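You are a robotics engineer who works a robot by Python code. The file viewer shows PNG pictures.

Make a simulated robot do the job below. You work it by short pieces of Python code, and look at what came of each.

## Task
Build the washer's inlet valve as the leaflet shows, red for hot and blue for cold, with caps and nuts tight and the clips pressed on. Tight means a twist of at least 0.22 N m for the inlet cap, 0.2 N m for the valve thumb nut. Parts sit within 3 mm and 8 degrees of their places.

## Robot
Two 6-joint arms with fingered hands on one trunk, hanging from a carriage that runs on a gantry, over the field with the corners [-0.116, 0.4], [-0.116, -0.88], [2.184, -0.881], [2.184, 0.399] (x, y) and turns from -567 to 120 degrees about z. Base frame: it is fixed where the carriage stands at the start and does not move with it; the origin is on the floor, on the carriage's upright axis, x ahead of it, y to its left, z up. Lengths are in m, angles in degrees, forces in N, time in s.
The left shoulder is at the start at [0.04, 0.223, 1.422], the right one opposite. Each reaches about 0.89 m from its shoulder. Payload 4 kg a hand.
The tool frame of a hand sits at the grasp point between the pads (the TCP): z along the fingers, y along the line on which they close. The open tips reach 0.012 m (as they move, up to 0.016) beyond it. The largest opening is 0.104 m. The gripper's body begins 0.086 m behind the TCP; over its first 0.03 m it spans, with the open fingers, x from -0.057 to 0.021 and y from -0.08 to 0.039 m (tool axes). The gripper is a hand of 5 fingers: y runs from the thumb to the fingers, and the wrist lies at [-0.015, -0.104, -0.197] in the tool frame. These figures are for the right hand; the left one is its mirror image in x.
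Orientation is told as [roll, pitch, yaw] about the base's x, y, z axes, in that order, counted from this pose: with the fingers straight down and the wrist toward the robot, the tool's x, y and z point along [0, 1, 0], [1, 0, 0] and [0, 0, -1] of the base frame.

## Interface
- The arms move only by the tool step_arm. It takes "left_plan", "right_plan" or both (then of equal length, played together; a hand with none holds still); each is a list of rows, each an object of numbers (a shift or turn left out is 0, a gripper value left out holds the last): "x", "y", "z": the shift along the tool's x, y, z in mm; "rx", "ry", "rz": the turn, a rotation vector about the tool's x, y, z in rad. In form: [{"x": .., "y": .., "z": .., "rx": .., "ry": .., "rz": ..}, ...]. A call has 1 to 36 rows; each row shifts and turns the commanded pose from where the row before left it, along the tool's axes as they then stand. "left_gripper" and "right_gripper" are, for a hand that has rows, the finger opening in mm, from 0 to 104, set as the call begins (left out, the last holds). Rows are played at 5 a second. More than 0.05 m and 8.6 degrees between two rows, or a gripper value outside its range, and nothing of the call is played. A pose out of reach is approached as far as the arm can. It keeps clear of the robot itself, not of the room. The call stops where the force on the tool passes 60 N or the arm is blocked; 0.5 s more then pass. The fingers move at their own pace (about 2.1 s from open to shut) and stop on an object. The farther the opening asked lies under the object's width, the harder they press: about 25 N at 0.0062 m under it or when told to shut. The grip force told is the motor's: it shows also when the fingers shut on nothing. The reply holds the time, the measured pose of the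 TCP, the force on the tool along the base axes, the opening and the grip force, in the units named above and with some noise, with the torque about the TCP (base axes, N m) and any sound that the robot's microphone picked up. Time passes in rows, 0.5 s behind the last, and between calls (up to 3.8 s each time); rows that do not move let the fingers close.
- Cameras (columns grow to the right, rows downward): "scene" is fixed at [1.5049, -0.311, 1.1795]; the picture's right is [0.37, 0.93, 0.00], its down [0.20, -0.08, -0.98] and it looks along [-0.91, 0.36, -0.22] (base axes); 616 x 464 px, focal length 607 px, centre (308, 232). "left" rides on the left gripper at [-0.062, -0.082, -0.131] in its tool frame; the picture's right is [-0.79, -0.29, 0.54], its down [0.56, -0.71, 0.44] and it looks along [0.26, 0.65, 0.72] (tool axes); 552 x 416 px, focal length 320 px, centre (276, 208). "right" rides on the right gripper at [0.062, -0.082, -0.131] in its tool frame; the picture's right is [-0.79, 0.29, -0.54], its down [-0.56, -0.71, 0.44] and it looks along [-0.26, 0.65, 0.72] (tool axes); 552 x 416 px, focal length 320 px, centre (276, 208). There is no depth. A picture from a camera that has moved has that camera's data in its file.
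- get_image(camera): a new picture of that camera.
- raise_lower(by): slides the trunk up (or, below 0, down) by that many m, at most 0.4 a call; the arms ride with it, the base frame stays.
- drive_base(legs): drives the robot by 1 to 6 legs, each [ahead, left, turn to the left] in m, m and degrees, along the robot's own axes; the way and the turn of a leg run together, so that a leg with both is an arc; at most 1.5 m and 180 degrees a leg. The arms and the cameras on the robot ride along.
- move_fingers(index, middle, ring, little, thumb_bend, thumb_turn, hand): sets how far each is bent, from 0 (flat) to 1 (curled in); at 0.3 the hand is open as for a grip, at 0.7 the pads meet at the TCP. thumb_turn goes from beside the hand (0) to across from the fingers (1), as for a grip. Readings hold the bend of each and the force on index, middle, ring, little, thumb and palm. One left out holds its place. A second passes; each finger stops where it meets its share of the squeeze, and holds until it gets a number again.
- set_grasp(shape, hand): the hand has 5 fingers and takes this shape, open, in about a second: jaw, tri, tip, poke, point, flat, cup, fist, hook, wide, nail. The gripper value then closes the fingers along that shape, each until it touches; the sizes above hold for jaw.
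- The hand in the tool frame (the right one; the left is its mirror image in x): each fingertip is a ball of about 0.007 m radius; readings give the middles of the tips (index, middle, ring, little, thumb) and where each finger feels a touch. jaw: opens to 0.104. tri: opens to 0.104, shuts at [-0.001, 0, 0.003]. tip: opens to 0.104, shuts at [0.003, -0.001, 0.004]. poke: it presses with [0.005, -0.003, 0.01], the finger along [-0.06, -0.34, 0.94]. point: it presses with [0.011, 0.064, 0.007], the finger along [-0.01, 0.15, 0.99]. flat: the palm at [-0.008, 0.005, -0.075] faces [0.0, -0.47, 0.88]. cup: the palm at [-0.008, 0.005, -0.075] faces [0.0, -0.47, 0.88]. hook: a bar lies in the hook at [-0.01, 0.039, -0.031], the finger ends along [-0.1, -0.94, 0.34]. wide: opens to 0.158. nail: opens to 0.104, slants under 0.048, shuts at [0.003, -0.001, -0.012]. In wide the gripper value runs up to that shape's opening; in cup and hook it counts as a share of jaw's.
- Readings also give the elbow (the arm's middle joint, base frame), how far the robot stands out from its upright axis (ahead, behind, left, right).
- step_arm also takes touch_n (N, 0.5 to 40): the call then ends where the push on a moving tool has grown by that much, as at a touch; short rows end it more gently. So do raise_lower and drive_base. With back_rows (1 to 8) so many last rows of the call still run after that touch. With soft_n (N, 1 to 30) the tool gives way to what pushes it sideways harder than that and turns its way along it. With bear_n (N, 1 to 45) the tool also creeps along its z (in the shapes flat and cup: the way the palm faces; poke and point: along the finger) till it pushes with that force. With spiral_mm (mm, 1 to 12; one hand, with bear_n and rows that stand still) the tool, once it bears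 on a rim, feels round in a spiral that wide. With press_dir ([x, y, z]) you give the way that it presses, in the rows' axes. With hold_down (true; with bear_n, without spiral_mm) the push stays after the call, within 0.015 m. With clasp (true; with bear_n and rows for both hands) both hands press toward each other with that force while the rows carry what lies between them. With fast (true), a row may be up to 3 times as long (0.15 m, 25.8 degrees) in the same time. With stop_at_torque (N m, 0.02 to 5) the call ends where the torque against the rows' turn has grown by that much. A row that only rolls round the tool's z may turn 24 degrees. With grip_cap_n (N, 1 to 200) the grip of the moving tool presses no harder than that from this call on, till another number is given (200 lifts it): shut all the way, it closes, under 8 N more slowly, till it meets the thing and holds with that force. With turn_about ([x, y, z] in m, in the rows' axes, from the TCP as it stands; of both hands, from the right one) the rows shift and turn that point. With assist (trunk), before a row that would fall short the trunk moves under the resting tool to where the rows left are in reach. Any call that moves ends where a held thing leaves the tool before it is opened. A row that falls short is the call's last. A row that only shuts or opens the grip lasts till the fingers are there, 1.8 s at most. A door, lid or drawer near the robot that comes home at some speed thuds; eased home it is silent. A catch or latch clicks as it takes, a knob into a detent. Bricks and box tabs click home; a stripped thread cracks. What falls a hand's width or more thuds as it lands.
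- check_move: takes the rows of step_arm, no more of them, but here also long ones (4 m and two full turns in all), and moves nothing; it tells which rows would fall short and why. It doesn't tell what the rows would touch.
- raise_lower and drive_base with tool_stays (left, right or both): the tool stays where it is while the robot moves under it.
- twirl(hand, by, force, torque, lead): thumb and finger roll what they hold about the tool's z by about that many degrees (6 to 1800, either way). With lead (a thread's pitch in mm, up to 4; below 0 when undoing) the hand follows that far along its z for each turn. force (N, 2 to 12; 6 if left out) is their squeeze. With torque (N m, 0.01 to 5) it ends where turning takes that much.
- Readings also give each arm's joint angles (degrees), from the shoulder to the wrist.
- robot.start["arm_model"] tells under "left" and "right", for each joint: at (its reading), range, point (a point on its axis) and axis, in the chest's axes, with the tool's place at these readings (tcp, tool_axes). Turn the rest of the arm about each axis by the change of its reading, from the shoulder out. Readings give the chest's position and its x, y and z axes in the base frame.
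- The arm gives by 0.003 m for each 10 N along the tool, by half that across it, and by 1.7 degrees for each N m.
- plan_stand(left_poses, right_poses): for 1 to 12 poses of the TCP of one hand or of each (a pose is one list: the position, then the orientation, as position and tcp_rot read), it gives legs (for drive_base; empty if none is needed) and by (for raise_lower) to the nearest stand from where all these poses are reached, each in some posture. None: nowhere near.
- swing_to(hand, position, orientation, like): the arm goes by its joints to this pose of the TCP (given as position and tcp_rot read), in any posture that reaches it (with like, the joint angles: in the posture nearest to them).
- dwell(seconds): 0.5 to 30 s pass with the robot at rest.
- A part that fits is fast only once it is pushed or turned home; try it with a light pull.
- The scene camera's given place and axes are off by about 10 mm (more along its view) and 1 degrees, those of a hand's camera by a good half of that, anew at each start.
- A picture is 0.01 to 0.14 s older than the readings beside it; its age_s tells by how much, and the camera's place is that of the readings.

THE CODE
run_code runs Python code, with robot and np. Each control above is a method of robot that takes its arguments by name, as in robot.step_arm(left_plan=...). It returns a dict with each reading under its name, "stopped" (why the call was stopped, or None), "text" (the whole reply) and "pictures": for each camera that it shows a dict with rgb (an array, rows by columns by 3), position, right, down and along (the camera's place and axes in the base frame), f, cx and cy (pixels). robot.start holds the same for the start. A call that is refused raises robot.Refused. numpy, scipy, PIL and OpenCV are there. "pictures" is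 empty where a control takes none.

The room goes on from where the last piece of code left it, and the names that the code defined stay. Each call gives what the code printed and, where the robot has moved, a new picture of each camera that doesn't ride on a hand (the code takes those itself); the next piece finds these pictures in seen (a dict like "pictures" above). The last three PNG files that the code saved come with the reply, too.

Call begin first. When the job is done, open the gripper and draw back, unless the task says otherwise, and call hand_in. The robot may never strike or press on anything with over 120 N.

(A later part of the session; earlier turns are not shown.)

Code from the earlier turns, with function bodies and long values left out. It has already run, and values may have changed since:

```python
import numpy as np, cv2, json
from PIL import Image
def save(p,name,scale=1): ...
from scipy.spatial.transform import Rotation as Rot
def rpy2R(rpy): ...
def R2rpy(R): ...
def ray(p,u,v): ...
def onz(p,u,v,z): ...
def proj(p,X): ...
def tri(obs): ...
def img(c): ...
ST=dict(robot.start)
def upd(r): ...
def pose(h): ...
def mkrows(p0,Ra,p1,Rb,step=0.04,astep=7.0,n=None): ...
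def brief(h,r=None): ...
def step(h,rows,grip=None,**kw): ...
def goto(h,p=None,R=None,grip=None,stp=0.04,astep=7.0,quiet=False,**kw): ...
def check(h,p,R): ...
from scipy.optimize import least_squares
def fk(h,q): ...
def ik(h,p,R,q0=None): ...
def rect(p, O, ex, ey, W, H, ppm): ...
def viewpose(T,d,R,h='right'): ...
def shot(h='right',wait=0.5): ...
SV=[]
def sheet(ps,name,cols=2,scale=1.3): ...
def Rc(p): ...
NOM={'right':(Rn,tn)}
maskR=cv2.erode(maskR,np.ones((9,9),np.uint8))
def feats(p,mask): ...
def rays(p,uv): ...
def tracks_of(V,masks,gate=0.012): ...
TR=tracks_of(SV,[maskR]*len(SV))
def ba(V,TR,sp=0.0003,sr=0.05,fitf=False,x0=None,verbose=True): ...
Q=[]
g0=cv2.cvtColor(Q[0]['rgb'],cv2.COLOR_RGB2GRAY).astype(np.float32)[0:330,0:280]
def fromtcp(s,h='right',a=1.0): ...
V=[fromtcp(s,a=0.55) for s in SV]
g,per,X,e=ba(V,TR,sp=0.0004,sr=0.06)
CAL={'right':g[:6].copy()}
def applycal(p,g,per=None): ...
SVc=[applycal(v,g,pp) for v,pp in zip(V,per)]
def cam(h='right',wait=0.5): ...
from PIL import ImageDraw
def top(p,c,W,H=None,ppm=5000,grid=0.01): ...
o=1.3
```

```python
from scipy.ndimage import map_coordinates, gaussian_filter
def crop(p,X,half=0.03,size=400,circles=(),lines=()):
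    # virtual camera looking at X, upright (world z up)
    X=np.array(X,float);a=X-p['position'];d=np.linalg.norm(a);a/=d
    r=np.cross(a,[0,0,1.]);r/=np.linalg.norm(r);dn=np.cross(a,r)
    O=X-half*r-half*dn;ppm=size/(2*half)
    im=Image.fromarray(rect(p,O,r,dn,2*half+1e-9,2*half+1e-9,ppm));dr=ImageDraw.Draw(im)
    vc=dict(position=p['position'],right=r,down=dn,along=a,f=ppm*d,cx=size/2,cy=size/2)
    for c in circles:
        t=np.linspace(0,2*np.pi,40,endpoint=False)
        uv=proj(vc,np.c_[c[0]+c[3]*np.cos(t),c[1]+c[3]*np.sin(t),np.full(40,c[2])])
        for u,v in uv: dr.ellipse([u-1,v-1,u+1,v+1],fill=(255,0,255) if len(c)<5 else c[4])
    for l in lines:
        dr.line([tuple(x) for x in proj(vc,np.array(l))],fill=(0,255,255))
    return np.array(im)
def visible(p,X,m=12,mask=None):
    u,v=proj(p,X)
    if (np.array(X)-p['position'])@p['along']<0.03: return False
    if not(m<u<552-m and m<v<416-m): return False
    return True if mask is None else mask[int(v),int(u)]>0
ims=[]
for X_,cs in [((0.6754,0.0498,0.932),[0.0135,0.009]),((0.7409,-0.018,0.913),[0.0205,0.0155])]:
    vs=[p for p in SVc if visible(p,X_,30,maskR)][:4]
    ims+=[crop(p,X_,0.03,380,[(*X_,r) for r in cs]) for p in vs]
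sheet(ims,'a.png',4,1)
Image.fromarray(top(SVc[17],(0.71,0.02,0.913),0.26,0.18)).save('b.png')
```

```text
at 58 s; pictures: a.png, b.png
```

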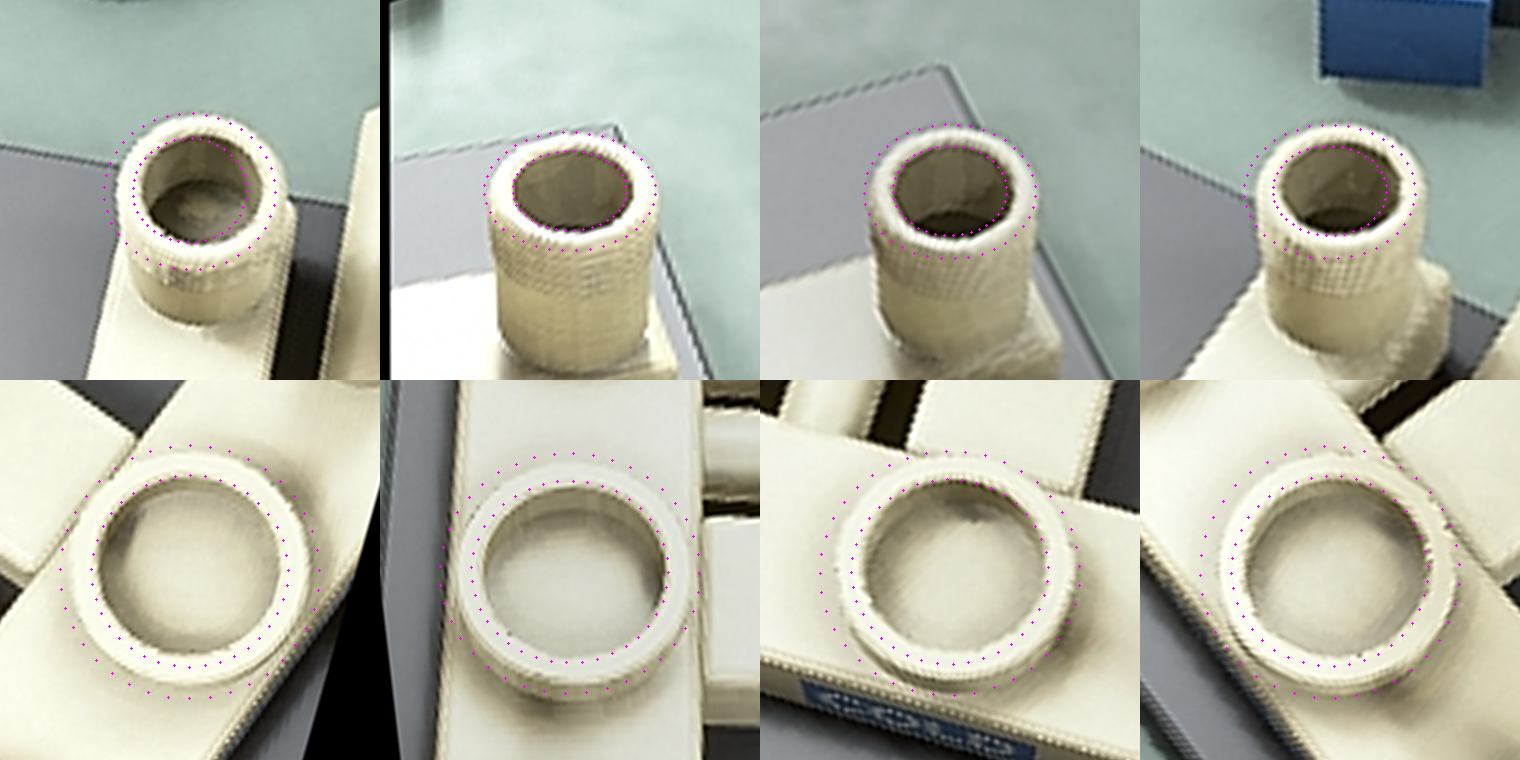

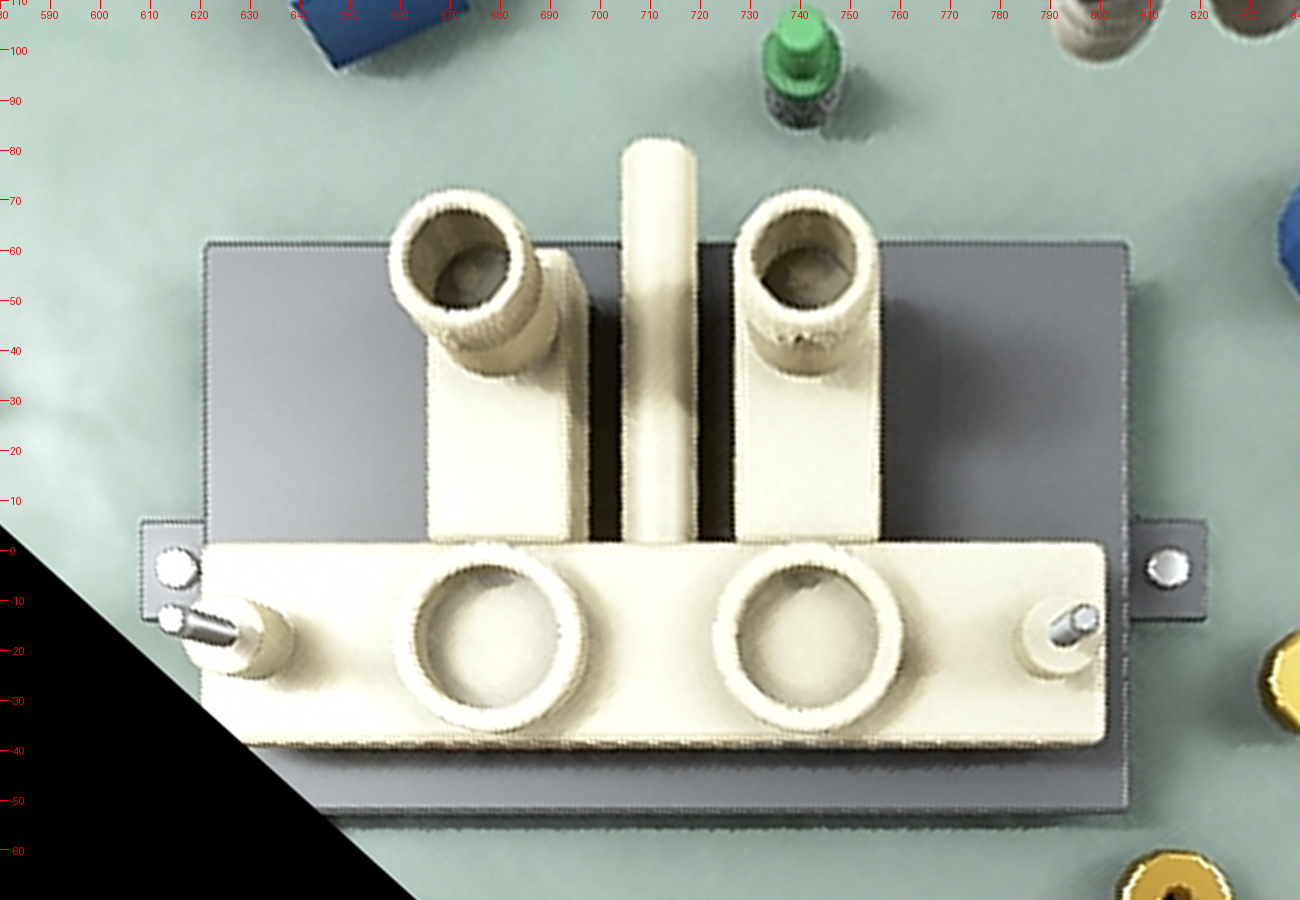

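```python
def chan(p,mode):
    a=p['rgb'].astype(np.float32)
    if callable(mode): return mode(a)
    if mode=='gray': return a.mean(2)
    if mode=='red': return a[...,0]-a[...,1]
    if mode=='blue': return a[...,2]-a[...,0]
    if mode=='yellow': return a[...,0]-a[...,2]
    if mode=='green': return a[...,1]-(a[...,0]+a[...,2])/2
def edgepts(p,P,Pn,pol,mode,srch,mask=None,thr=6):
    # P: 3D pts, Pn: pts displaced outward; returns measured uv, normal, ok
    I=gaussian_filter(chan(p,mode),0.5) if mode!='rgb' else None
    uv=proj(p,P);n=proj(p,Pn)-uv;n/=np.linalg.norm(n,axis=1)[:,None]
    s=np.arange(-srch-0.75,srch+0.76,0.125)
    q=uv[:,None]+n[:,None]*s[None,:,None]-0.5
    if I is not None:
        pr=map_coordinates(I,[q[...,1],q[...,0]],order=3,mode='nearest');gr=pr[:,8:]-pr[:,:-8]
        gr=gr*pol if pol else np.abs(gr)
    else:
        gr=0
        for c in range(3):
            pr=map_coordinates(gaussian_filter(p['rgb'][...,c].astype(np.float32),0.5),[q[...,1],q[...,0]],order=3,mode='nearest');gr=gr+(pr[:,8:]-pr[:,:-8])**2
        gr=np.sqrt(gr/3)
    ss=s[4:-4];k=gr.argmax(1);ok=(gr.max(1)>thr)&(k>0)&(k<len(ss)-1)
    m=uv+n*ss[k][:,None]
    ok&=(m[:,0]>2)&(m[:,0]<p['rgb'].shape[1]-2)&(m[:,1]>2)&(m[:,1]<p['rgb'].shape[0]-2)
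    if mask is not None: ok&=mask[np.clip(m[:,1].astype(int),0,415),np.clip(m[:,0].astype(int),0,551)]>0
    return m,n,ok
def circ(c,t,dr=0): return np.c_[c[0]+(c[3]+dr)*np.cos(t),c[1]+(c[3]+dr)*np.sin(t),np.full(len(t),c[2])]
def fitcirc(vs,c,pol=1,mode='gray',fix=(),arc=None,mask=None,srch=(4,2.5,1.5,1.5),verbose=True,thr=6):
    c=np.array(c,float);free=[i for i in range(4) if i not in fix]
    for sr in srch:
        D=[]
        for p in vs:
            if arc is None: t=np.linspace(0,2*np.pi,48,endpoint=False)
            else:
                a0=np.arctan2(c[1]-p['position'][1],c[0]-p['position'][0]) # 0 = far side
                t=np.concatenate([a0+np.radians(np.linspace(a,b,max(4,int(abs(b-a)/6)))) for a,b in np.atleast_2d(arc)])
            uv=proj(p,circ(c,t));tg=proj(p,circ(c,t+1e-3))-uv
            m,n,ok=edgepts(p,circ(c,t),circ(c,t,1e-4),pol,mode,sr,mask,thr)
            nn=np.c_[tg[:,1],-tg[:,0]];nn/=np.linalg.norm(nn,axis=1)[:,None]
            D.append((p,t[ok],m[ok],nn[ok]))
        def res(x):
            cc=c.copy();cc[free]=x/1000
            return np.concatenate([((proj(p,circ(cc,t))-m)*n).sum(1) for p,t,m,n in D if len(t)])
        s=least_squares(res,c[free]*1000,loss='cauchy',f_scale=0.4);c[free]=s.x/1000
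    if verbose: print(np.round(c*1000,2),'views',len(vs),'n',len(s.fun),'med',round(float(np.median(np.abs(s.fun))),2))
    return c
def seen_by(Vs,X,m=20,dmax=0.4): return [p for p in Vs if visible(p,X,m,maskR) and np.linalg.norm(p['position']-np.array(X[:3]))<dmax]
G={}
for n,c in dict(inH=(0.6765,0.050,0.932,0.0095),inC=(0.7405,0.05,0.932,0.0095),wH=(0.6775,-0.0178,0.912,0.0146),wC=(0.741,-0.0178,0.912,0.0146)).items():
    print(n,end=' ');G[n]=fitcirc(seen_by(SVc,c[:3]),c,1,mask=maskR)
for n,c in dict(w1=(0.9192,0.0229,0.8614,0.0115),w2=(0.876,-0.103,0.8614,0.0115)).items():
    X_=c[:3]
    if n=='w2': X_=tri([(SVc[9],666-552,276),(SVc[10],1199-1104,229),(SVc[11],112,693-416)])[0];c=(*X_,c[3])
    print(n,end=' ');G[n]=fitcirc(seen_by(SVc,X_),c,-1,'red',mask=maskR,arc=(-90,90))
    print(n,end=' ');fitcirc(seen_by(SVc,X_),(*G[n][:3],0.0063),1,'red',mask=maskR,arc=(90,270))
```

```text
inH [677.29  49.73 933.93   9.43] views 8 n 384 med 0.13
inC [741.36  49.67 933.95   9.45] views 10 n 478 med 0.13
wH [677.44 -17.34 913.95  14.44] views 7 n 325 med 0.13
wC [741.33 -17.29 913.88  14.41] views 8 n 371 med 0.13
w1 [920.41  22.79 862.81  12.77] views 8 n 197 med 0.12
w1 [920.47  22.75 862.89   6.62] views 8 n 224 med 0.13
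w2 [ 881.24 -108.12  862.09   12.93] views 3 n 90 med 0.01
w2 [ 881.23 -108.12  861.96    6.52] views 3 n 90 med 0.01
at 58 s; pictures: none, as the robot has not moved
```

```python
goto('right',[0.86,-0.02,1.02],[0,0,90])
Z=dict(x=0,y=0,z=0)
def grip(h,w,n=1,**kw): return step(h,[Z]*n,w,**kw)
TIPS={}
ims=[]
for shp in ('tip','nail','tri'):
    upd(robot.set_grasp(shape=shp,hand='right'))
    for w in (60,40,30,20,10,0):
        r=grip('right',w,2)
        TIPS[shp,w]=np.array(r['right_fingertips'])*1000
        print(shp,w,r['right_width'],r['right_gripper_force'],np.round(TIPS[shp,w],1).tolist())
        if w in(40,10): ims.append(img('right'))
sheet(ims,'a.png',2,1.3)
```

```text
right t 59.1 p [0.8584, -0.0192, 1.0184] rot [0.2, 0.3, 90.2] F [-0.1, -0.5, 0.3] w 0.1039 g 0.1 stop None
tip 60 0.0591 0.0 [[9.1, 36.2, 3.8], [-9.2, -3.1, -47.3], [-26.0, -6.9, -54.7], [-41.6, -9.1, -61.8], [0.1, -37.9, 2.5]]
tip 40 0.0403 0.1 [[7.2, 26.1, 3.8], [-9.2, -3.1, -47.3], [-26.2, -6.9, -56.7], [-41.7, -9.7, -60.7], [-0.3, -27.8, 3.1]]
tip 30 0.028 0.1 [[6.7, 20.9, 4.5], [-10.0, -3.8, -47.5], [-27.3, -7.2, -55.0], [-42.0, -9.8, -62.1], [-0.1, -22.3, 2.8]]
tip 20 0.0185 0.1 [[6.8, 14.5, 3.4], [-10.0, -3.8, -47.5], [-27.3, -7.2, -55.0], [-42.0, -9.8, -62.1], [-0.9, -15.9, 3.2]]
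tip 10 0.0088 0.0 [[5.7, 10.9, 4.1], [-9.8, -3.9, -46.8], [-27.3, -7.2, -55.0], [-42.0, -9.8, -62.1], [0.0, -12.7, 3.0]]
tip 0 0.0 25.0 [[5.4, -9.3, -1.7], [-9.9, -2.9, -50.4], [-26.3, -6.6, -57.2], [-42.3, -8.9, -63.4], [-4.1, 6.5, -1.1]]
nail 60 0.0609 0.1 [[7.8, 20.4, -5.0], [-9.8, -4.2, -52.2], [-25.6, -7.0, -58.9], [-41.3, -10.3, -64.1], [1.0, -22.3, -5.7]]
nail 40 0.04 0.2 [[7.6, 27.1, -12.1], [-10.1, -4.1, -46.8], [-26.1, -7.2, -54.2], [-41.3, -9.4, -62.2], [-0.2, -27.5, -13.4]]
nail 30 0.03 0.0 [[7.6, 21.4, -10.9], [-10.1, -4.1, -46.8], [-26.3, -7.1, -56.6], [-42.4, -9.6, -61.8], [0.9, -23.7, -13.1]]
nail 20 0.0189 0.2 [[7.2, 14.7, -12.8], [-10.1, -4.1, -46.8], [-26.3, -7.1, -56.6], [-42.1, -10.1, -61.9], [-0.3, -16.7, -13.6]]
nail 10 0.0094 0.0 [[6.8, 11.1, -12.2], [-10.1, -4.1, -46.8], [-25.1, -6.7, -55.4], [-42.1, -10.1, -61.9], [0.1, -12.2, -13.1]]
nail 0 0.0002 25.3 [[5.8, 0.1, -13.4], [-9.7, -3.5, -52.1], [-26.1, -6.9, -59.4], [-42.1, -9.7, -65.0], [-2.5, -1.8, -15.9]]
tri 60 0.0588 0.0 [[9.4, 37.0, 4.2], [-9.9, 37.0, 4.3], [-25.7, -6.4, -55.3], [-41.9, -9.3, -62.3], [0.5, -37.5, 2.3]]
tri 40 0.0393 0.0 [[7.8, 26.9, 4.2], [-9.8, 26.7, 3.8], [-25.7, -6.4, -55.3], [-41.9, -9.3, -62.3], [-0.2, -27.6, 3.6]]
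tri 30 0.0282 0.1 [[6.6, 22.1, 4.4], [-10.2, 22.3, 3.1], [-25.7, -6.4, -55.3], [-41.9, -9.3, -62.3], [-0.3, -23.0, 2.7]]
tri 20 0.0187 0.1 [[6.8, 15.8, 4.9], [-10.5, 14.9, 3.0], [-26.1, -6.9, -56.0], [-41.9, -9.3, -62.3], [0.3, -13.8, 2.7]]
tri 10 0.0094 0.0 [[7.4, 11.1, 5.0], [-10.3, 11.7, 4.2], [-26.1, -6.9, -56.0], [-42.4, -8.9, -61.6], [-0.7, -12.4, 2.4]]
tri 0 0.0 25.5 [[6.4, 5.8, 4.7], [-10.3, 0.9, 3.4], [-26.1, -7.0, -58.0], [-42.1, -8.7, -63.8], [0.1, -2.5, 2.3]]
at 85 s; pictures: scene, a.png
```

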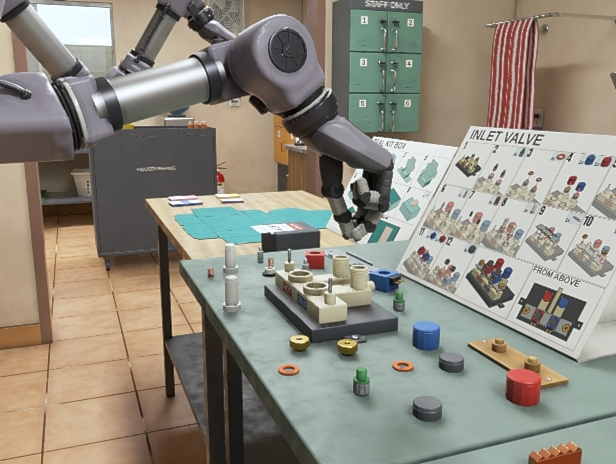

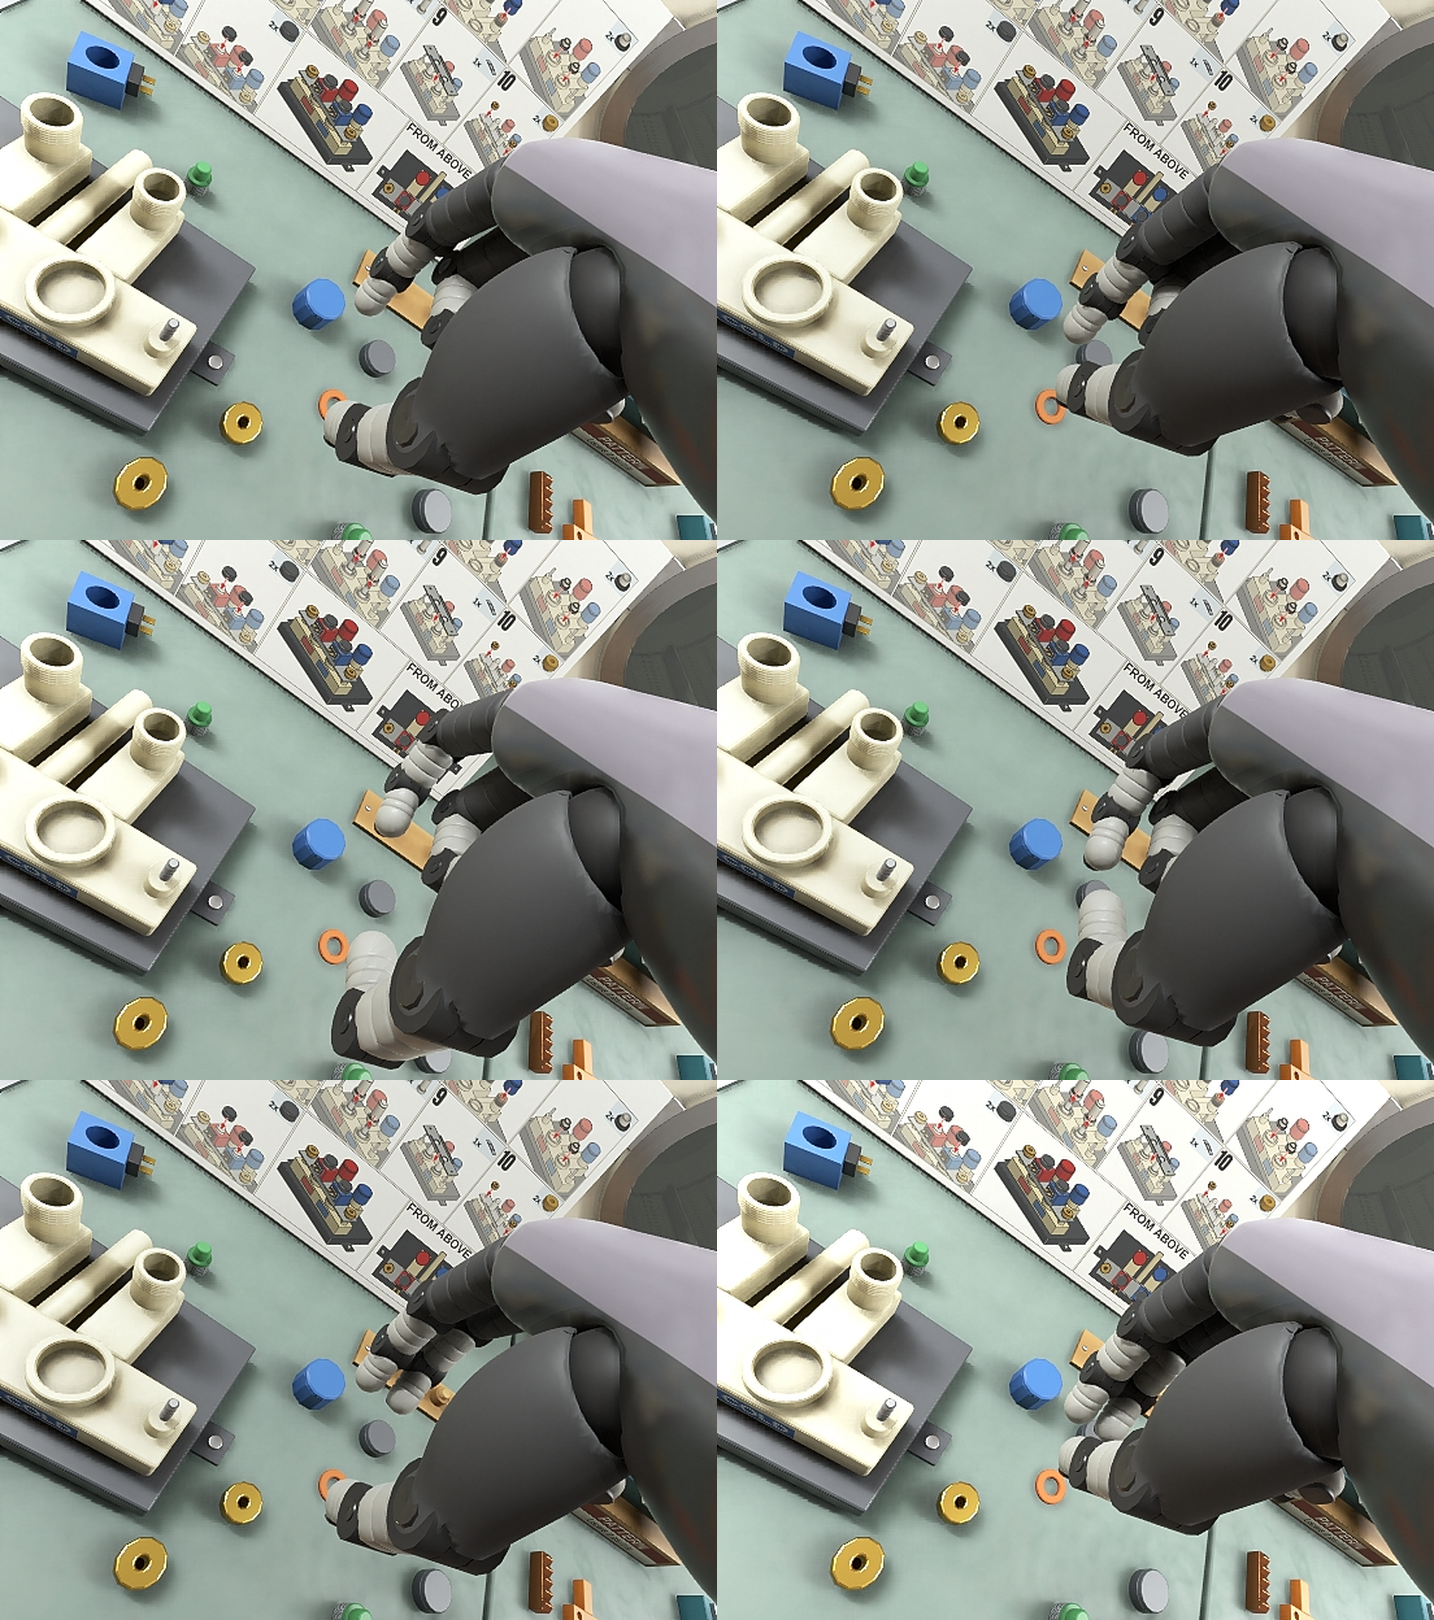

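```python
grip('right',40,2)
P0={}
P0['s1']=tri([(SVc[0],273/o,299/o),(SVc[4],191/o,204/o),(SVc[5],(1008-717)/o,326/o),(SVc[1],(850-717)/o,198/o)])
P0['s2']=tri([(SVc[2],97/o,(1055-540)/o),(SVc[10],1318-1104,276),(SVc[11],239,679-416),(SVc[12],777-552,776-416)])
P0['capB']=tri([(SVc[2],114/o,(775-540)/o),(SVc[3],(805-717)/o,(817-540)/o),(SVc[4],207/o,385/o),(SVc[1],(988-717)/o,340/o)])
P0['capR']=tri([(SVc[2],324/o,(880-540)/o),(SVc[3],(1000-717)/o,(996-540)/o),(SVc[12],828-552,621-416)])
P0['clip1']=tri([(SVc[2],197/o,(848-540)/o),(SVc[3],(866-717)/o,(918-540)/o),(SVc[4],225/o,503/o)])
P0['clip2']=tri([(SVc[2],241/o,(1026-540)/o),(SVc[11],307,677-416),(SVc[12],830-552,724-416)])
P0['nut1']=tri([(SVc[9],770-552,252),(SVc[10],1285-1104,172),(SVc[11],155,588-416),(SVc[12],640-552,747-416)])
P0['nut2']=tri([(SVc[9],716-552,212),(SVc[10],1212-1104,154),(SVc[11],73,612-416),(SVc[8],150,350)])
for k,v in P0.items(): print(k,v)
ims=[]
for k in ('s1','s2','capB'):
    X_=P0[k][0];vs=sorted(seen_by(SVc,X_,25),key=lambda p:np.linalg.norm(p['position']-X_))[:4]
    ims+=[crop(p,X_-[0,0,0.012],0.025,380,[(*X_,0.0045),(X_[0],X_[1],0.86,0.0085)] if k!='capB' else [(*X_,0.0175),(X_[0],X_[1],0.86,0.0175)]) for p in vs]
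sheet(ims,'a.png',4,1)
```

```text
s1 (array([0.7381, 0.1193, 0.8817]), [0.4, 0.9, 0.7, 1.5])
s2 (array([ 0.9598, -0.0515,  0.8808]), [0.1, 0.3, 0.5, 0.3])
capB (array([0.8708, 0.0841, 0.8837]), [0.7, 0.4, 1.3, 0.3])
capR (array([1.0338, 0.1051, 0.8811]), [0.4, 0.8, 1.2])
clip1 (array([0.9404, 0.0776, 0.8692]), [0.1, 0.2, 0.2])
clip2 (array([ 1.0242, -0.0096,  0.8725]), [0.8, 1.2, 0.5])
nut1 (array([ 0.8595, -0.0222,  0.8728]), [1.5, 0.1, 1.4, 0.2])
nut2 (array([ 0.8253, -0.0741,  0.8722]), [0.3, 0.3, 1.3, 1.0])
at 87 s; pictures: scene, a.png
```

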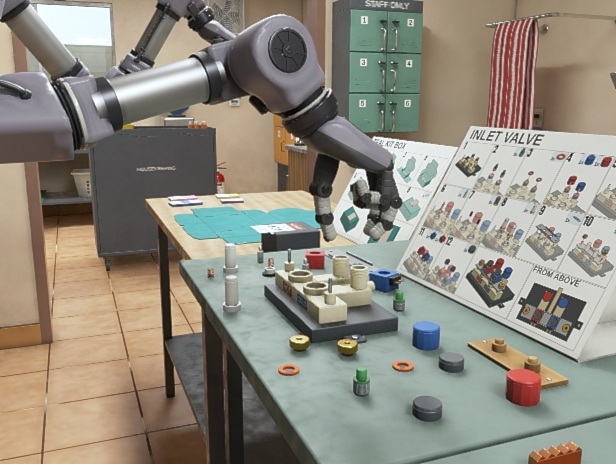

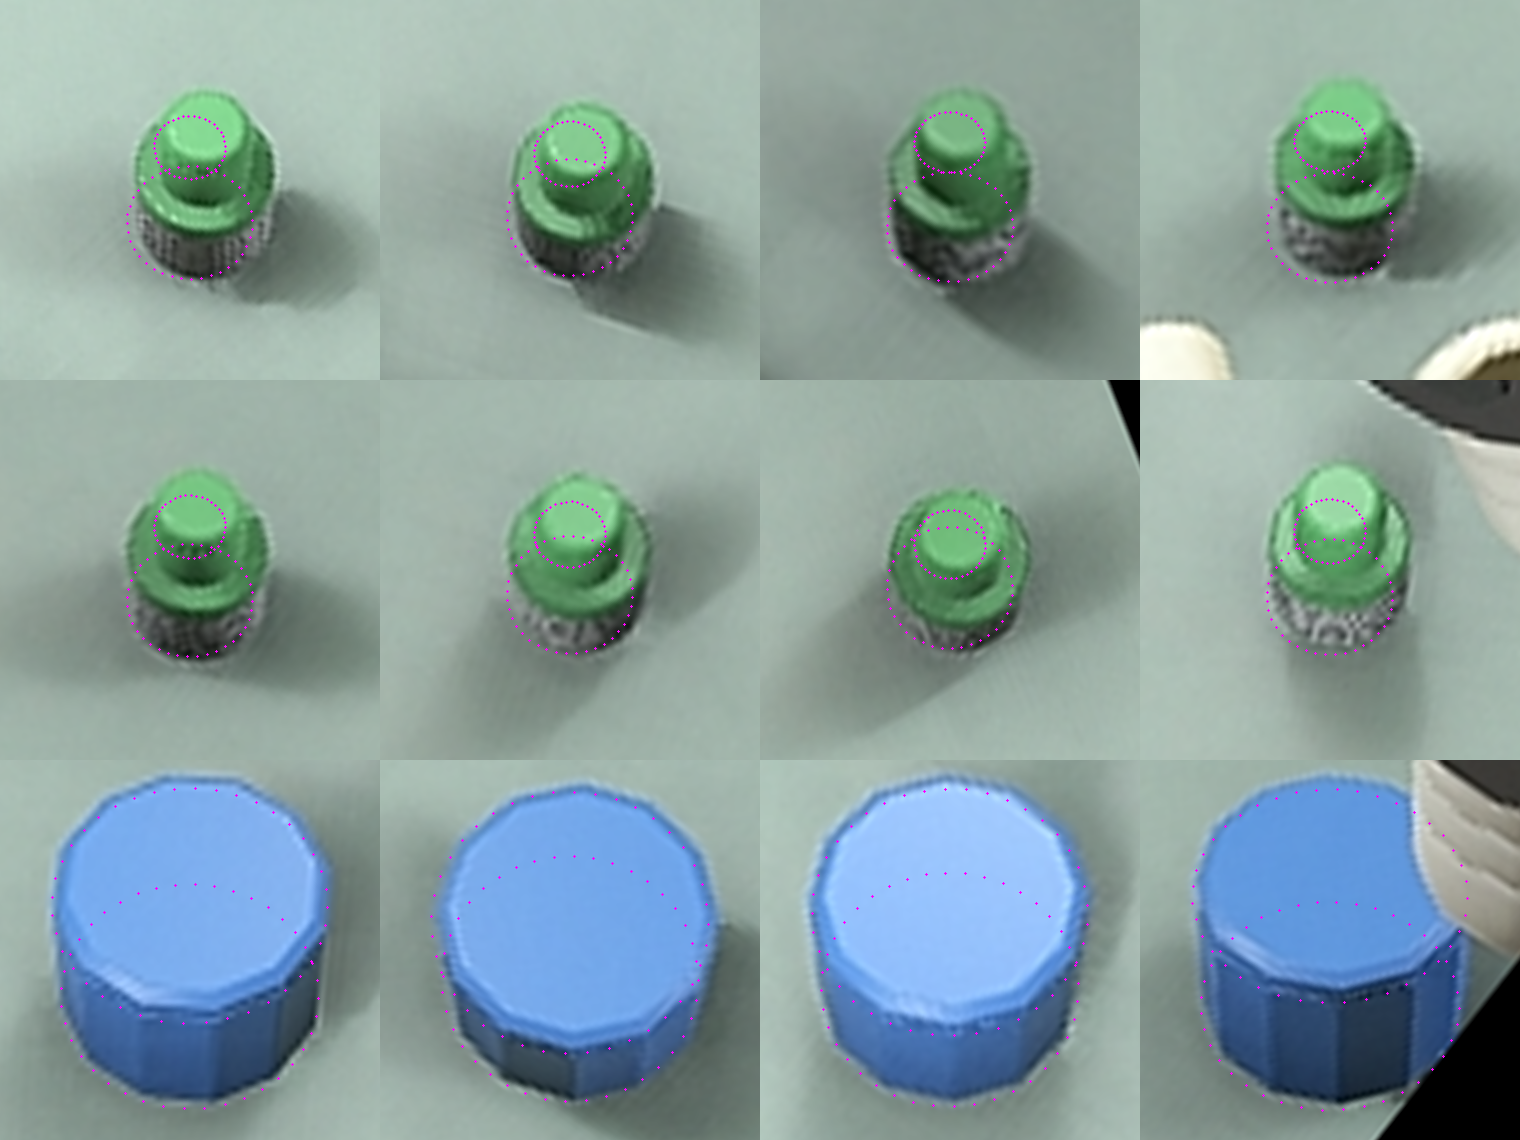

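```python
def body_pts(pose6,prof,k,t,fr):
    pr=np.array(prof,float)[k];z=pr[:,0]+(pr[:,1]-pr[:,0])*fr
    L=np.c_[pr[:,2]*np.cos(t),pr[:,2]*np.sin(t),z]/1000
    return L@Rot.from_rotvec(np.radians([pose6[3],pose6[4],0])).as_matrix().T+np.array(pose6[:3])/1000
def outline(p,pose6,prof,N=180,spacing=1.2):
    hulls=[];S=[]
    t=np.linspace(0,2*np.pi,N,endpoint=False);tt=np.r_[t,t];ff=np.r_[np.zeros(N),np.ones(N)]
    for k in range(len(prof)):
        uv=proj(p,body_pts(pose6,prof,np.full(2*N,k),tt,ff))
        idx=cv2.convexHull(uv.astype(np.float32),returnPoints=False).ravel();hulls.append(uv[idx].astype(np.float32));cen=uv.mean(0);acc=0
        for a,b in zip(idx,np.roll(idx,-1)):
            d=uv[b]-uv[a];L=np.linalg.norm(d)
            if L<1e-6: continue
            n=np.array([d[1],-d[0]])/L;n*=np.sign(n@(uv[a]-cen))
            if ff[a]!=ff[b]:
                for f in np.arange(spacing/2,L,spacing)/L: S.append((k,tt[a],ff[a]+(ff[b]-ff[a])*f,*n,*(uv[a]+d*f)))
            else:
                acc+=L
                if acc>spacing: acc=0;S.append((k,tt[a],ff[a],*n,*uv[a]))
    S=np.array(S)
    keep=[all(cv2.pointPolygonTest(hulls[j],(float(s[5]),float(s[6])),True)<-0.3 for j in range(len(prof)) if j!=int(s[0])) for s in S]
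    return S[keep]
def search(p,uv,n,mode,pol,srch,thr=5):
    s=np.arange(-srch-0.75,srch+0.76,0.125);q=uv[:,None]+n[:,None]*s[None,:,None]-0.5
    chs=[p['rgb'][...,c].astype(np.float32) for c in range(3)] if mode=='rgb' else [chan(p,mode)]
    x0,y0=np.maximum(0,np.floor(q.reshape(-1,2).min(0)).astype(int)-6);x1,y1=np.ceil(q.reshape(-1,2).max(0)).astype(int)+7
    gs=[]
    for I in chs:
        pr=map_coordinates(gaussian_filter(I[y0:y1,x0:x1],0.55),[q[...,1]-y0,q[...,0]-x0],order=3,mode='nearest');gs.append(pr[:,8:]-pr[:,:-8])
    gr=np.sqrt(np.mean(np.square(gs),0)) if (mode=='rgb' or not pol) else gs[0]*pol
    ss=s[4:-4];k=(gr*np.exp(-0.5*(ss/(1.5*srch))**2)).argmax(1);ok=(gr.max(1)>thr)&(k>0)&(k<len(ss)-1)
    return uv+n*ss[k][:,None],ok
def fitbody(vs,pose6,prof,free=(0,1),dims=None,d0=(),mode='rgb',pol=-1,masks=None,sel=None,srch=(4,2.5,1.5,1.5),verbose=True,prior=None):
    # pose6 = x,y,z (mm), rx, ry (deg); prof list of (z0,z1,r) or function of dims
    P=np.array(list(pose6)+[0]*(5-len(pose6)),float);d=np.array(d0,float);free=list(free);Pi=P.copy()
    pf=(lambda d:prof) if not callable(prof) else prof
    for sr in srch:
        D=[]
        for i,p in enumerate(vs):
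            S=outline(p,P,pf(d))
            if sel is not None: S=S[sel(S,p,P)]
            if len(S)==0: continue
            m,ok=search(p,S[:,5:7],S[:,3:5],mode,pol,sr)
            H,W=p['rgb'].shape[:2];ok&=(m[:,0]>2)&(m[:,0]<W-2)&(m[:,1]>2)&(m[:,1]<H-2)
            mk=masks[i] if isinstance(masks,list) else masks
            if mk is not None: ok&=mk[np.clip(S[:,6].astype(int),0,H-1),np.clip(S[:,5].astype(int),0,W-1)]>0
            if ok.sum(): D.append((p,S[ok],m[ok]))
        def res(x):
            Q=P.copy();Q[free]=x[:len(free)];pr=pf(x[len(free):])
            e=[((proj(p,body_pts(Q,pr,S[:,0].astype(int),S[:,1],S[:,2]))-m)*S[:,3:5]).sum(1) for p,S,m in D]
            if prior is not None: e.append(((Q-Pi)/np.array(prior))[free]*0.3)
            return np.concatenate(e)
        s=least_squares(res,np.r_[P[free],d],loss='cauchy',f_scale=0.4);P[free]=s.x[:len(free)];d=s.x[len(free):]
    if verbose: print('pose',np.round(P,2),'dims',np.round(d,2),'views',len(vs),'n',len(s.fun),'med',round(float(np.median(np.abs(s.fun))),2))
    return (P,d) if len(d) else P
def showbody(p,P,prof,half=0.025,size=380,extra=(),zc=None):
    X=body_pts(P,[(0,0,0)],np.array([0]),np.array([0.]),np.array([0.]))[0]+[0,0,(max(q[1] for q in prof)/2 if zc is None else zc)/1000]
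    im=Image.fromarray(crop(p,X,half,size,extra));dr=ImageDraw.Draw(im)
    a=X-p['position'];d=np.linalg.norm(a);a/=d;r=np.cross(a,[0,0,1.]);r/=np.linalg.norm(r)
    vc=dict(position=p['position'],right=r,down=np.cross(a,r),along=a,f=size/(2*half)*d,cx=size/2,cy=size/2)
    for s in outline(vc,P,prof,spacing=7): dr.ellipse([s[5]-1,s[6]-1,s[5]+1,s[6]+1],fill=(255,0,0))
    return np.array(im)
ZT=860.0
PP={};PROF={}
ims=[]
for k,x0 in (('s1',(739,120)),('s2',(960.5,-51.5))):
    vs=seen_by(SVc,np.r_[x0,870]/1000,25,0.3)
    f=lambda d:[(0,d[0],d[1]),(d[0],d[2],d[3])]
    PP[k],d=fitbody(vs,(*x0,ZT),f,d0=(16,8.8,26,5),masks=maskR);PROF['s']=f(d)
    ims+=[showbody(p,PP[k],PROF['s']) for p in vs[:4]]
for k,md in (('capB','blue'),('capR','red'),('clip1','rgb'),('clip2','rgb'),('nut1','rgb'),('nut2','rgb')):
    X_=P0[k][0];vs=seen_by(SVc,X_,30,0.3);f=lambda d:[(0,d[0],d[1])]
    print(k,end=' ');PP[k],d=fitbody(vs,(*X_[:2]*1000,ZT),f,d0={'cap':(25,17.3),'cli':(12,13),'nut':(12,12.5)}[k[:3]],masks=maskR,mode=md);PROF[k]=f(d)
    if k in('clip1','nut1'): ims+=[showbody(p,PP[k],PROF[k]) for p in vs[:4]]
sheet(ims,'a.png',4,1)
```

```text
pose [739.88 120.01 860.     0.     0.  ] dims [15.5   9.01 25.96  5.51] views 1 n 72 med 0.12
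pose [960.64 -51.98 860.     0.     0.  ] dims [17.19  8.75 26.89  5.51] views 3 n 171 med 0.24
capB pose [871.62  84.76 860.     0.     0.  ] dims [25.81 17.25] views 4 n 399 med 0.13
capR Traceback (most recent call last):
  File "code21", line 74, in <module>
    print(k,end=' ');PP[k],d=fitbody(vs,(*X_[:2]*1000,ZT),f,d0={'cap':(25,17.3),'cli':(12,13),'nut':(12,12.5)}[k[:3]],masks=maskR,mode=md);PROF[k]=f(d)
                             ~~~~~~~^^^^^^^^^^^^^^^^^^^^^^^^^^^^^^^^^^^^^^^^^^^^^^^^^^^^^^^^^^^^^^^^^^^^^^^^^^^^^^^^^^^^^^^^^^^^^^^^^^^^^^
  File "code21", line 54, in fitbody
    s=least_squares(res,np.r_[P[free],d],loss='cauchy',f_scale=0.4);P[free]=s.x[:len(free)];d=s.x[len(free):]
  File "code21", line 53, in res
    return np.concatenate(e)
           ~~~~~~~~~~~~~~^^^
ValueError: need at least one array to concatenate
at 87 s; pictures: none, as the robot has not moved
```

```python
ims=[]
for k,x0 in (('s1',(739.8,120)),('s2',(960.5,-51.9))):
    vs=seen_by(SVc,np.r_[x0,870]/1000,20,0.42)
    f=lambda d:[(0,d[0],d[1]),(d[0],d[2],d[3])]
    PP[k],d=fitbody(vs,(*x0,ZT),f,d0=(16,8.8,26,5.5),masks=maskR);PROF['s']=f(d)
    ims+=[showbody(p,PP[k],PROF['s']) for p in vs[:4]]
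for k,md in (('capB','blue'),('capR','red'),('clip1','rgb'),('clip2','rgb'),('nut1','rgb'),('nut2','rgb')):
    X_=P0[k][0];vs=seen_by(SVc,X_,20,0.42);f=lambda d:[(0,d[0],d[1])]
    print(k,end=' ');PP[k],d=fitbody(vs,(*X_[:2]*1000,ZT),f,d0={'cap':(25,17.3),'cli':(12,13),'nut':(12,12.5)}[k[:3]],masks=maskR,mode=md);PROF[k]=f(d)
    if k in('clip1','nut1'): ims+=[showbody(p,PP[k],PROF[k]) for p in vs[:4]]
sheet(ims,'a.png',4,1)
```

```text
pose [739.8  119.66 860.     0.     0.  ] dims [16.9   8.76 26.66  5.6 ] views 9 n 517 med 0.24
pose [960.6  -52.18 860.     0.     0.  ] dims [18.13  8.6  27.49  5.38] views 4 n 219 med 0.25
capB pose [871.51  84.78 860.     0.     0.  ] dims [25.47 17.3 ] views 12 n 1110 med 0.13
capR pose [1033.82  104.21  860.      0.      0.  ] dims [24.66 17.44] views 3 n 240 med 0.12
clip1 pose [940.43  77.06 860.     0.     0.  ] dims [12.05 14.74] views 9 n 605 med 0.13
clip2 pose [1025.15   -9.77  860.      0.      0.  ] dims [13.64 14.34] views 2 n 155 med 0.24
nut1 pose [860.58 -21.69 860.     0.     0.  ] dims [15.04 11.47] views 6 n 400 med 0.52
nut2 pose [825.68 -74.16 860.     0.     0.  ] dims [15.04 11.46] views 5 n 342 med 0.28
at 87 s; pictures: a.png
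```

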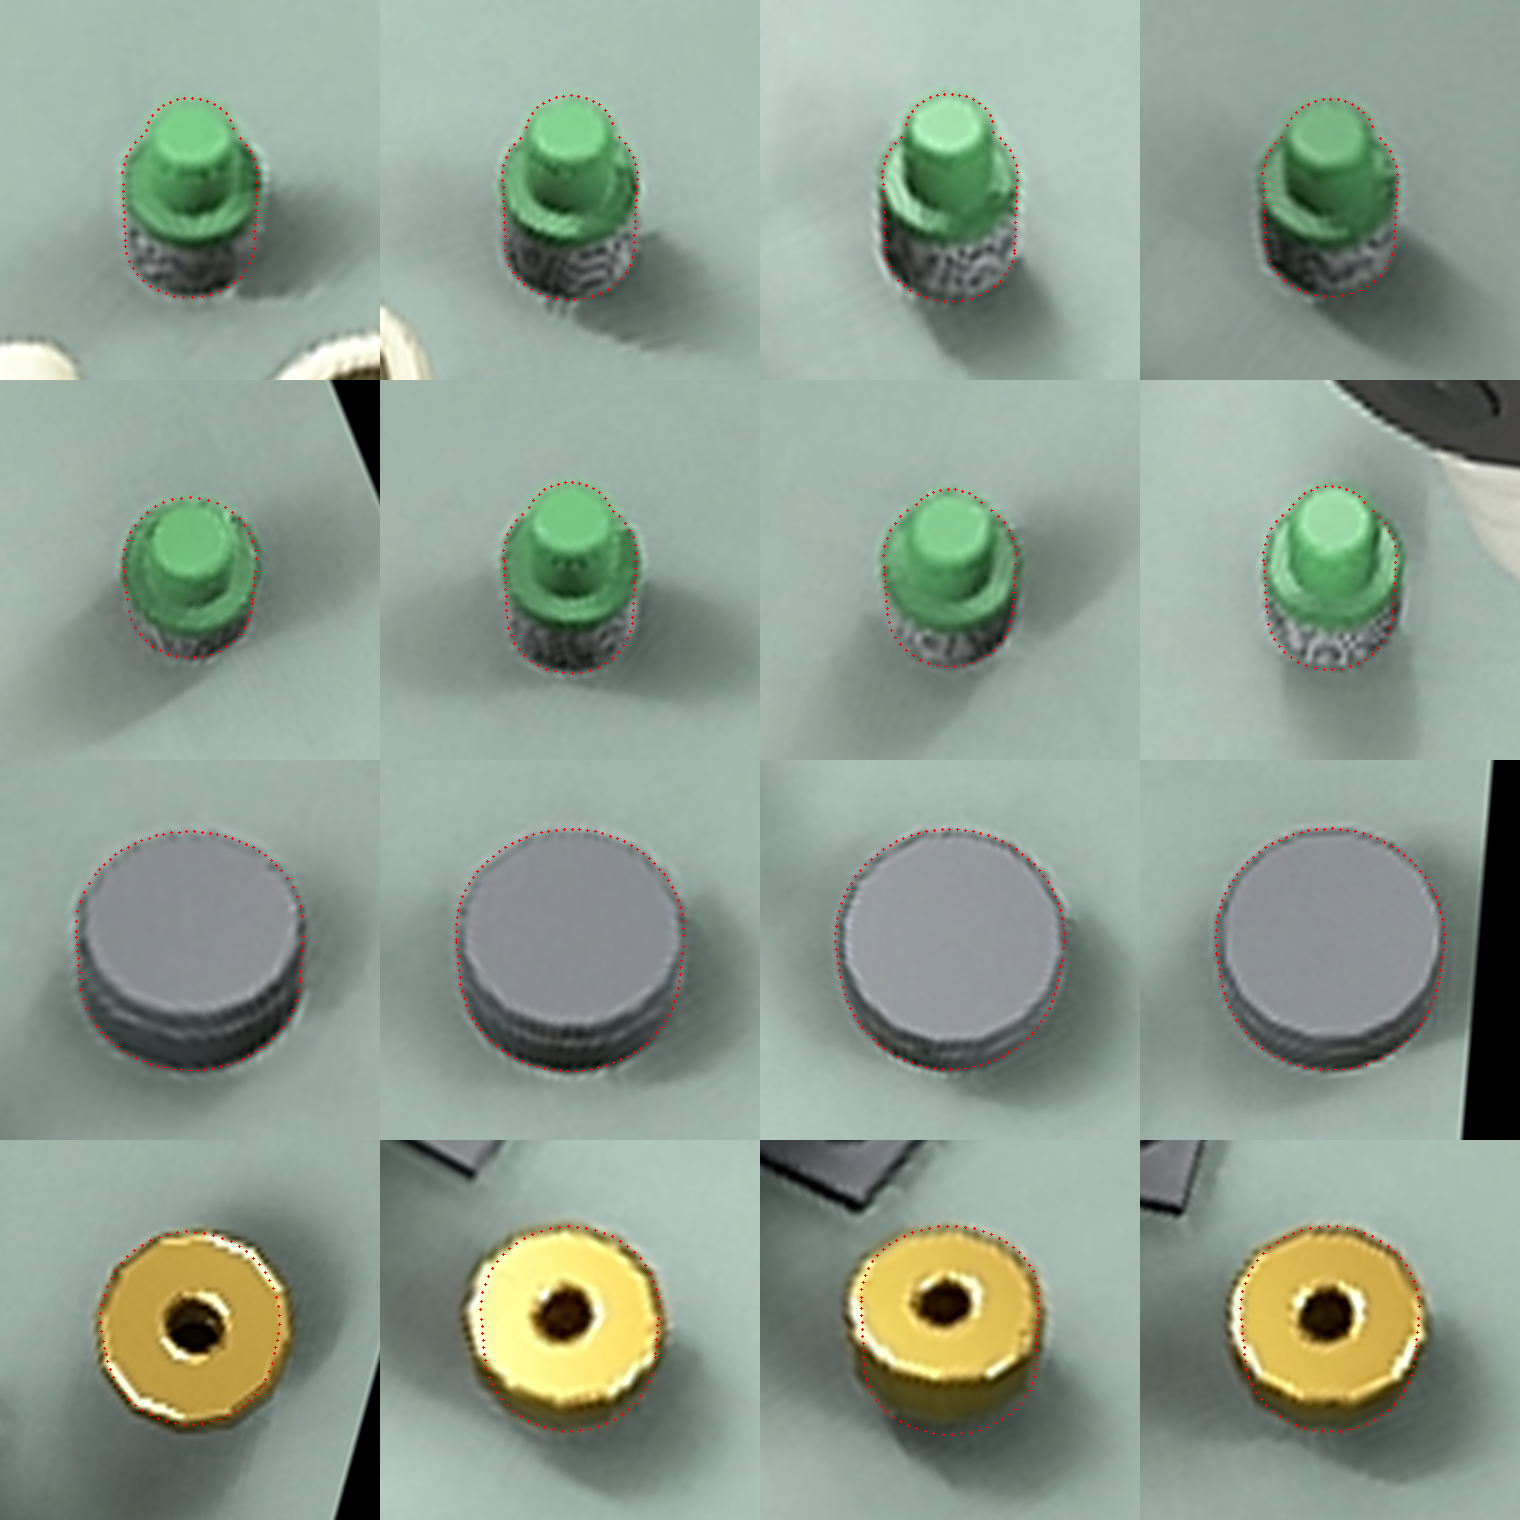

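```python
PROF['s']=[(0,17,8.7),(17,27,5.5)]
goto('right',[0.96,-0.052,0.935],[0,0,90])
out=[]
for d in [(0,0,0)]+[(0.5,0,0)]*4+[(-0.5,0,0)]*4+[(0,0.5,0)]*3+[(0,-0.5,0)]*3:
    step('right',[dict(x=d[0],y=d[1],z=d[2])])
    c=cam()
    P=fitbody([c],PP['s2'],PROF['s'],verbose=False)
    print(d,c['raw']['tcp']*1000,np.round(c['pf']*1000,2),np.round(R2rpy(c['Rf']),2),'part',np.round(P[:2],2),'rel',np.round(c['pf'][:2]*1000-P[:2],2))
sheet([c['rgb'],showbody(c,P,PROF['s'],0.04,416)],'a.png',2,1.3)
```

```text
right t 88.4 p [0.962, -0.0525, 0.9364] rot [-0.1, 0.1, 90.2] F [0.1, -0.4, -0.7] w 0.038 g 0.0 stop None
(0, 0, 0) [962.  -52.4 936.5] [961.43 -52.36 936.29] [-0.06  0.11 90.22] part [961.6  -52.53] rel [-0.17  0.18]
(0.5, 0, 0) [962.  -52.4 936.5] [961.42 -52.36 936.29] [-0.06  0.11 90.22] part [961.55 -52.53] rel [-0.12  0.17]
(0.5, 0, 0) [960.1 -51.6 936.7] [959.68 -51.38 935.57] [-0.06  0.06 90.19] part [960.94 -52.37] rel [-1.26  0.99]
(0.5, 0, 0) [959.1 -52.1 935.7] [958.52 -52.18 935.95] [-0.1   0.06 90.22] part [960.9  -53.41] rel [-2.38  1.23]
(0.5, 0, 0) [959.2 -52.1 935.7] [958.63 -52.24 935.95] [-0.1   0.07 90.22] part [960.99 -53.39] rel [-2.36  1.15]
(-0.5, 0, 0) [959.2 -52.2 935.7] [958.63 -52.29 935.95] [-0.1   0.07 90.22] part [960.96 -53.44] rel [-2.33  1.15]
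(-0.5, 0, 0) [959.2 -52.2 935.7] [958.63 -52.29 935.95] [-0.1   0.07 90.22] part [960.98 -53.44] rel [-2.35  1.15]
(-0.5, 0, 0) [959.8 -50.6 936.1] [959.96 -51.83 936.09] [-0.08  0.07 90.2 ] part [961.27 -52.5 ] rel [-1.31  0.66]
(-0.5, 0, 0) [959.8 -50.6 936.1] [959.95 -51.84 936.09] [-0.08  0.07 90.2 ] part [961.34 -52.57] rel [-1.38  0.73]
(0, 0.5, 0) [959.8 -50.6 936.1] [959.95 -51.83 936.09] [-0.07  0.07 90.2 ] part [961.34 -52.56] rel [-1.39  0.72]
(0, 0.5, 0) [960.3 -50.8 936.3] [960.14 -51.31 936.28] [-0.09  0.08 90.19] part [961.36 -52.88] rel [-1.22  1.57]
(0, 0.5, 0) [960.3 -50.8 936.3] [960.15 -51.31 936.29] [-0.09  0.08 90.19] part [961.37 -52.88] rel [-1.22  1.57]
(0, -0.5, 0) [960.4 -50.8 936.4] [960.2  -51.31 936.35] [-0.09  0.08 90.19] part [961.42 -52.88] rel [-1.21  1.57]
(0, -0.5, 0) [960.4 -50.8 936.4] [960.2  -51.31 936.35] [-0.09  0.08 90.19] part [961.42 -52.84] rel [-1.22  1.53]
(0, -0.5, 0) [960.  -51.8 935.9] [959.57 -51.9  935.71] [-0.09  0.05 90.22] part [960.87 -52.8 ] rel [-1.31  0.89]
at 101 s; pictures: scene, a.png
```

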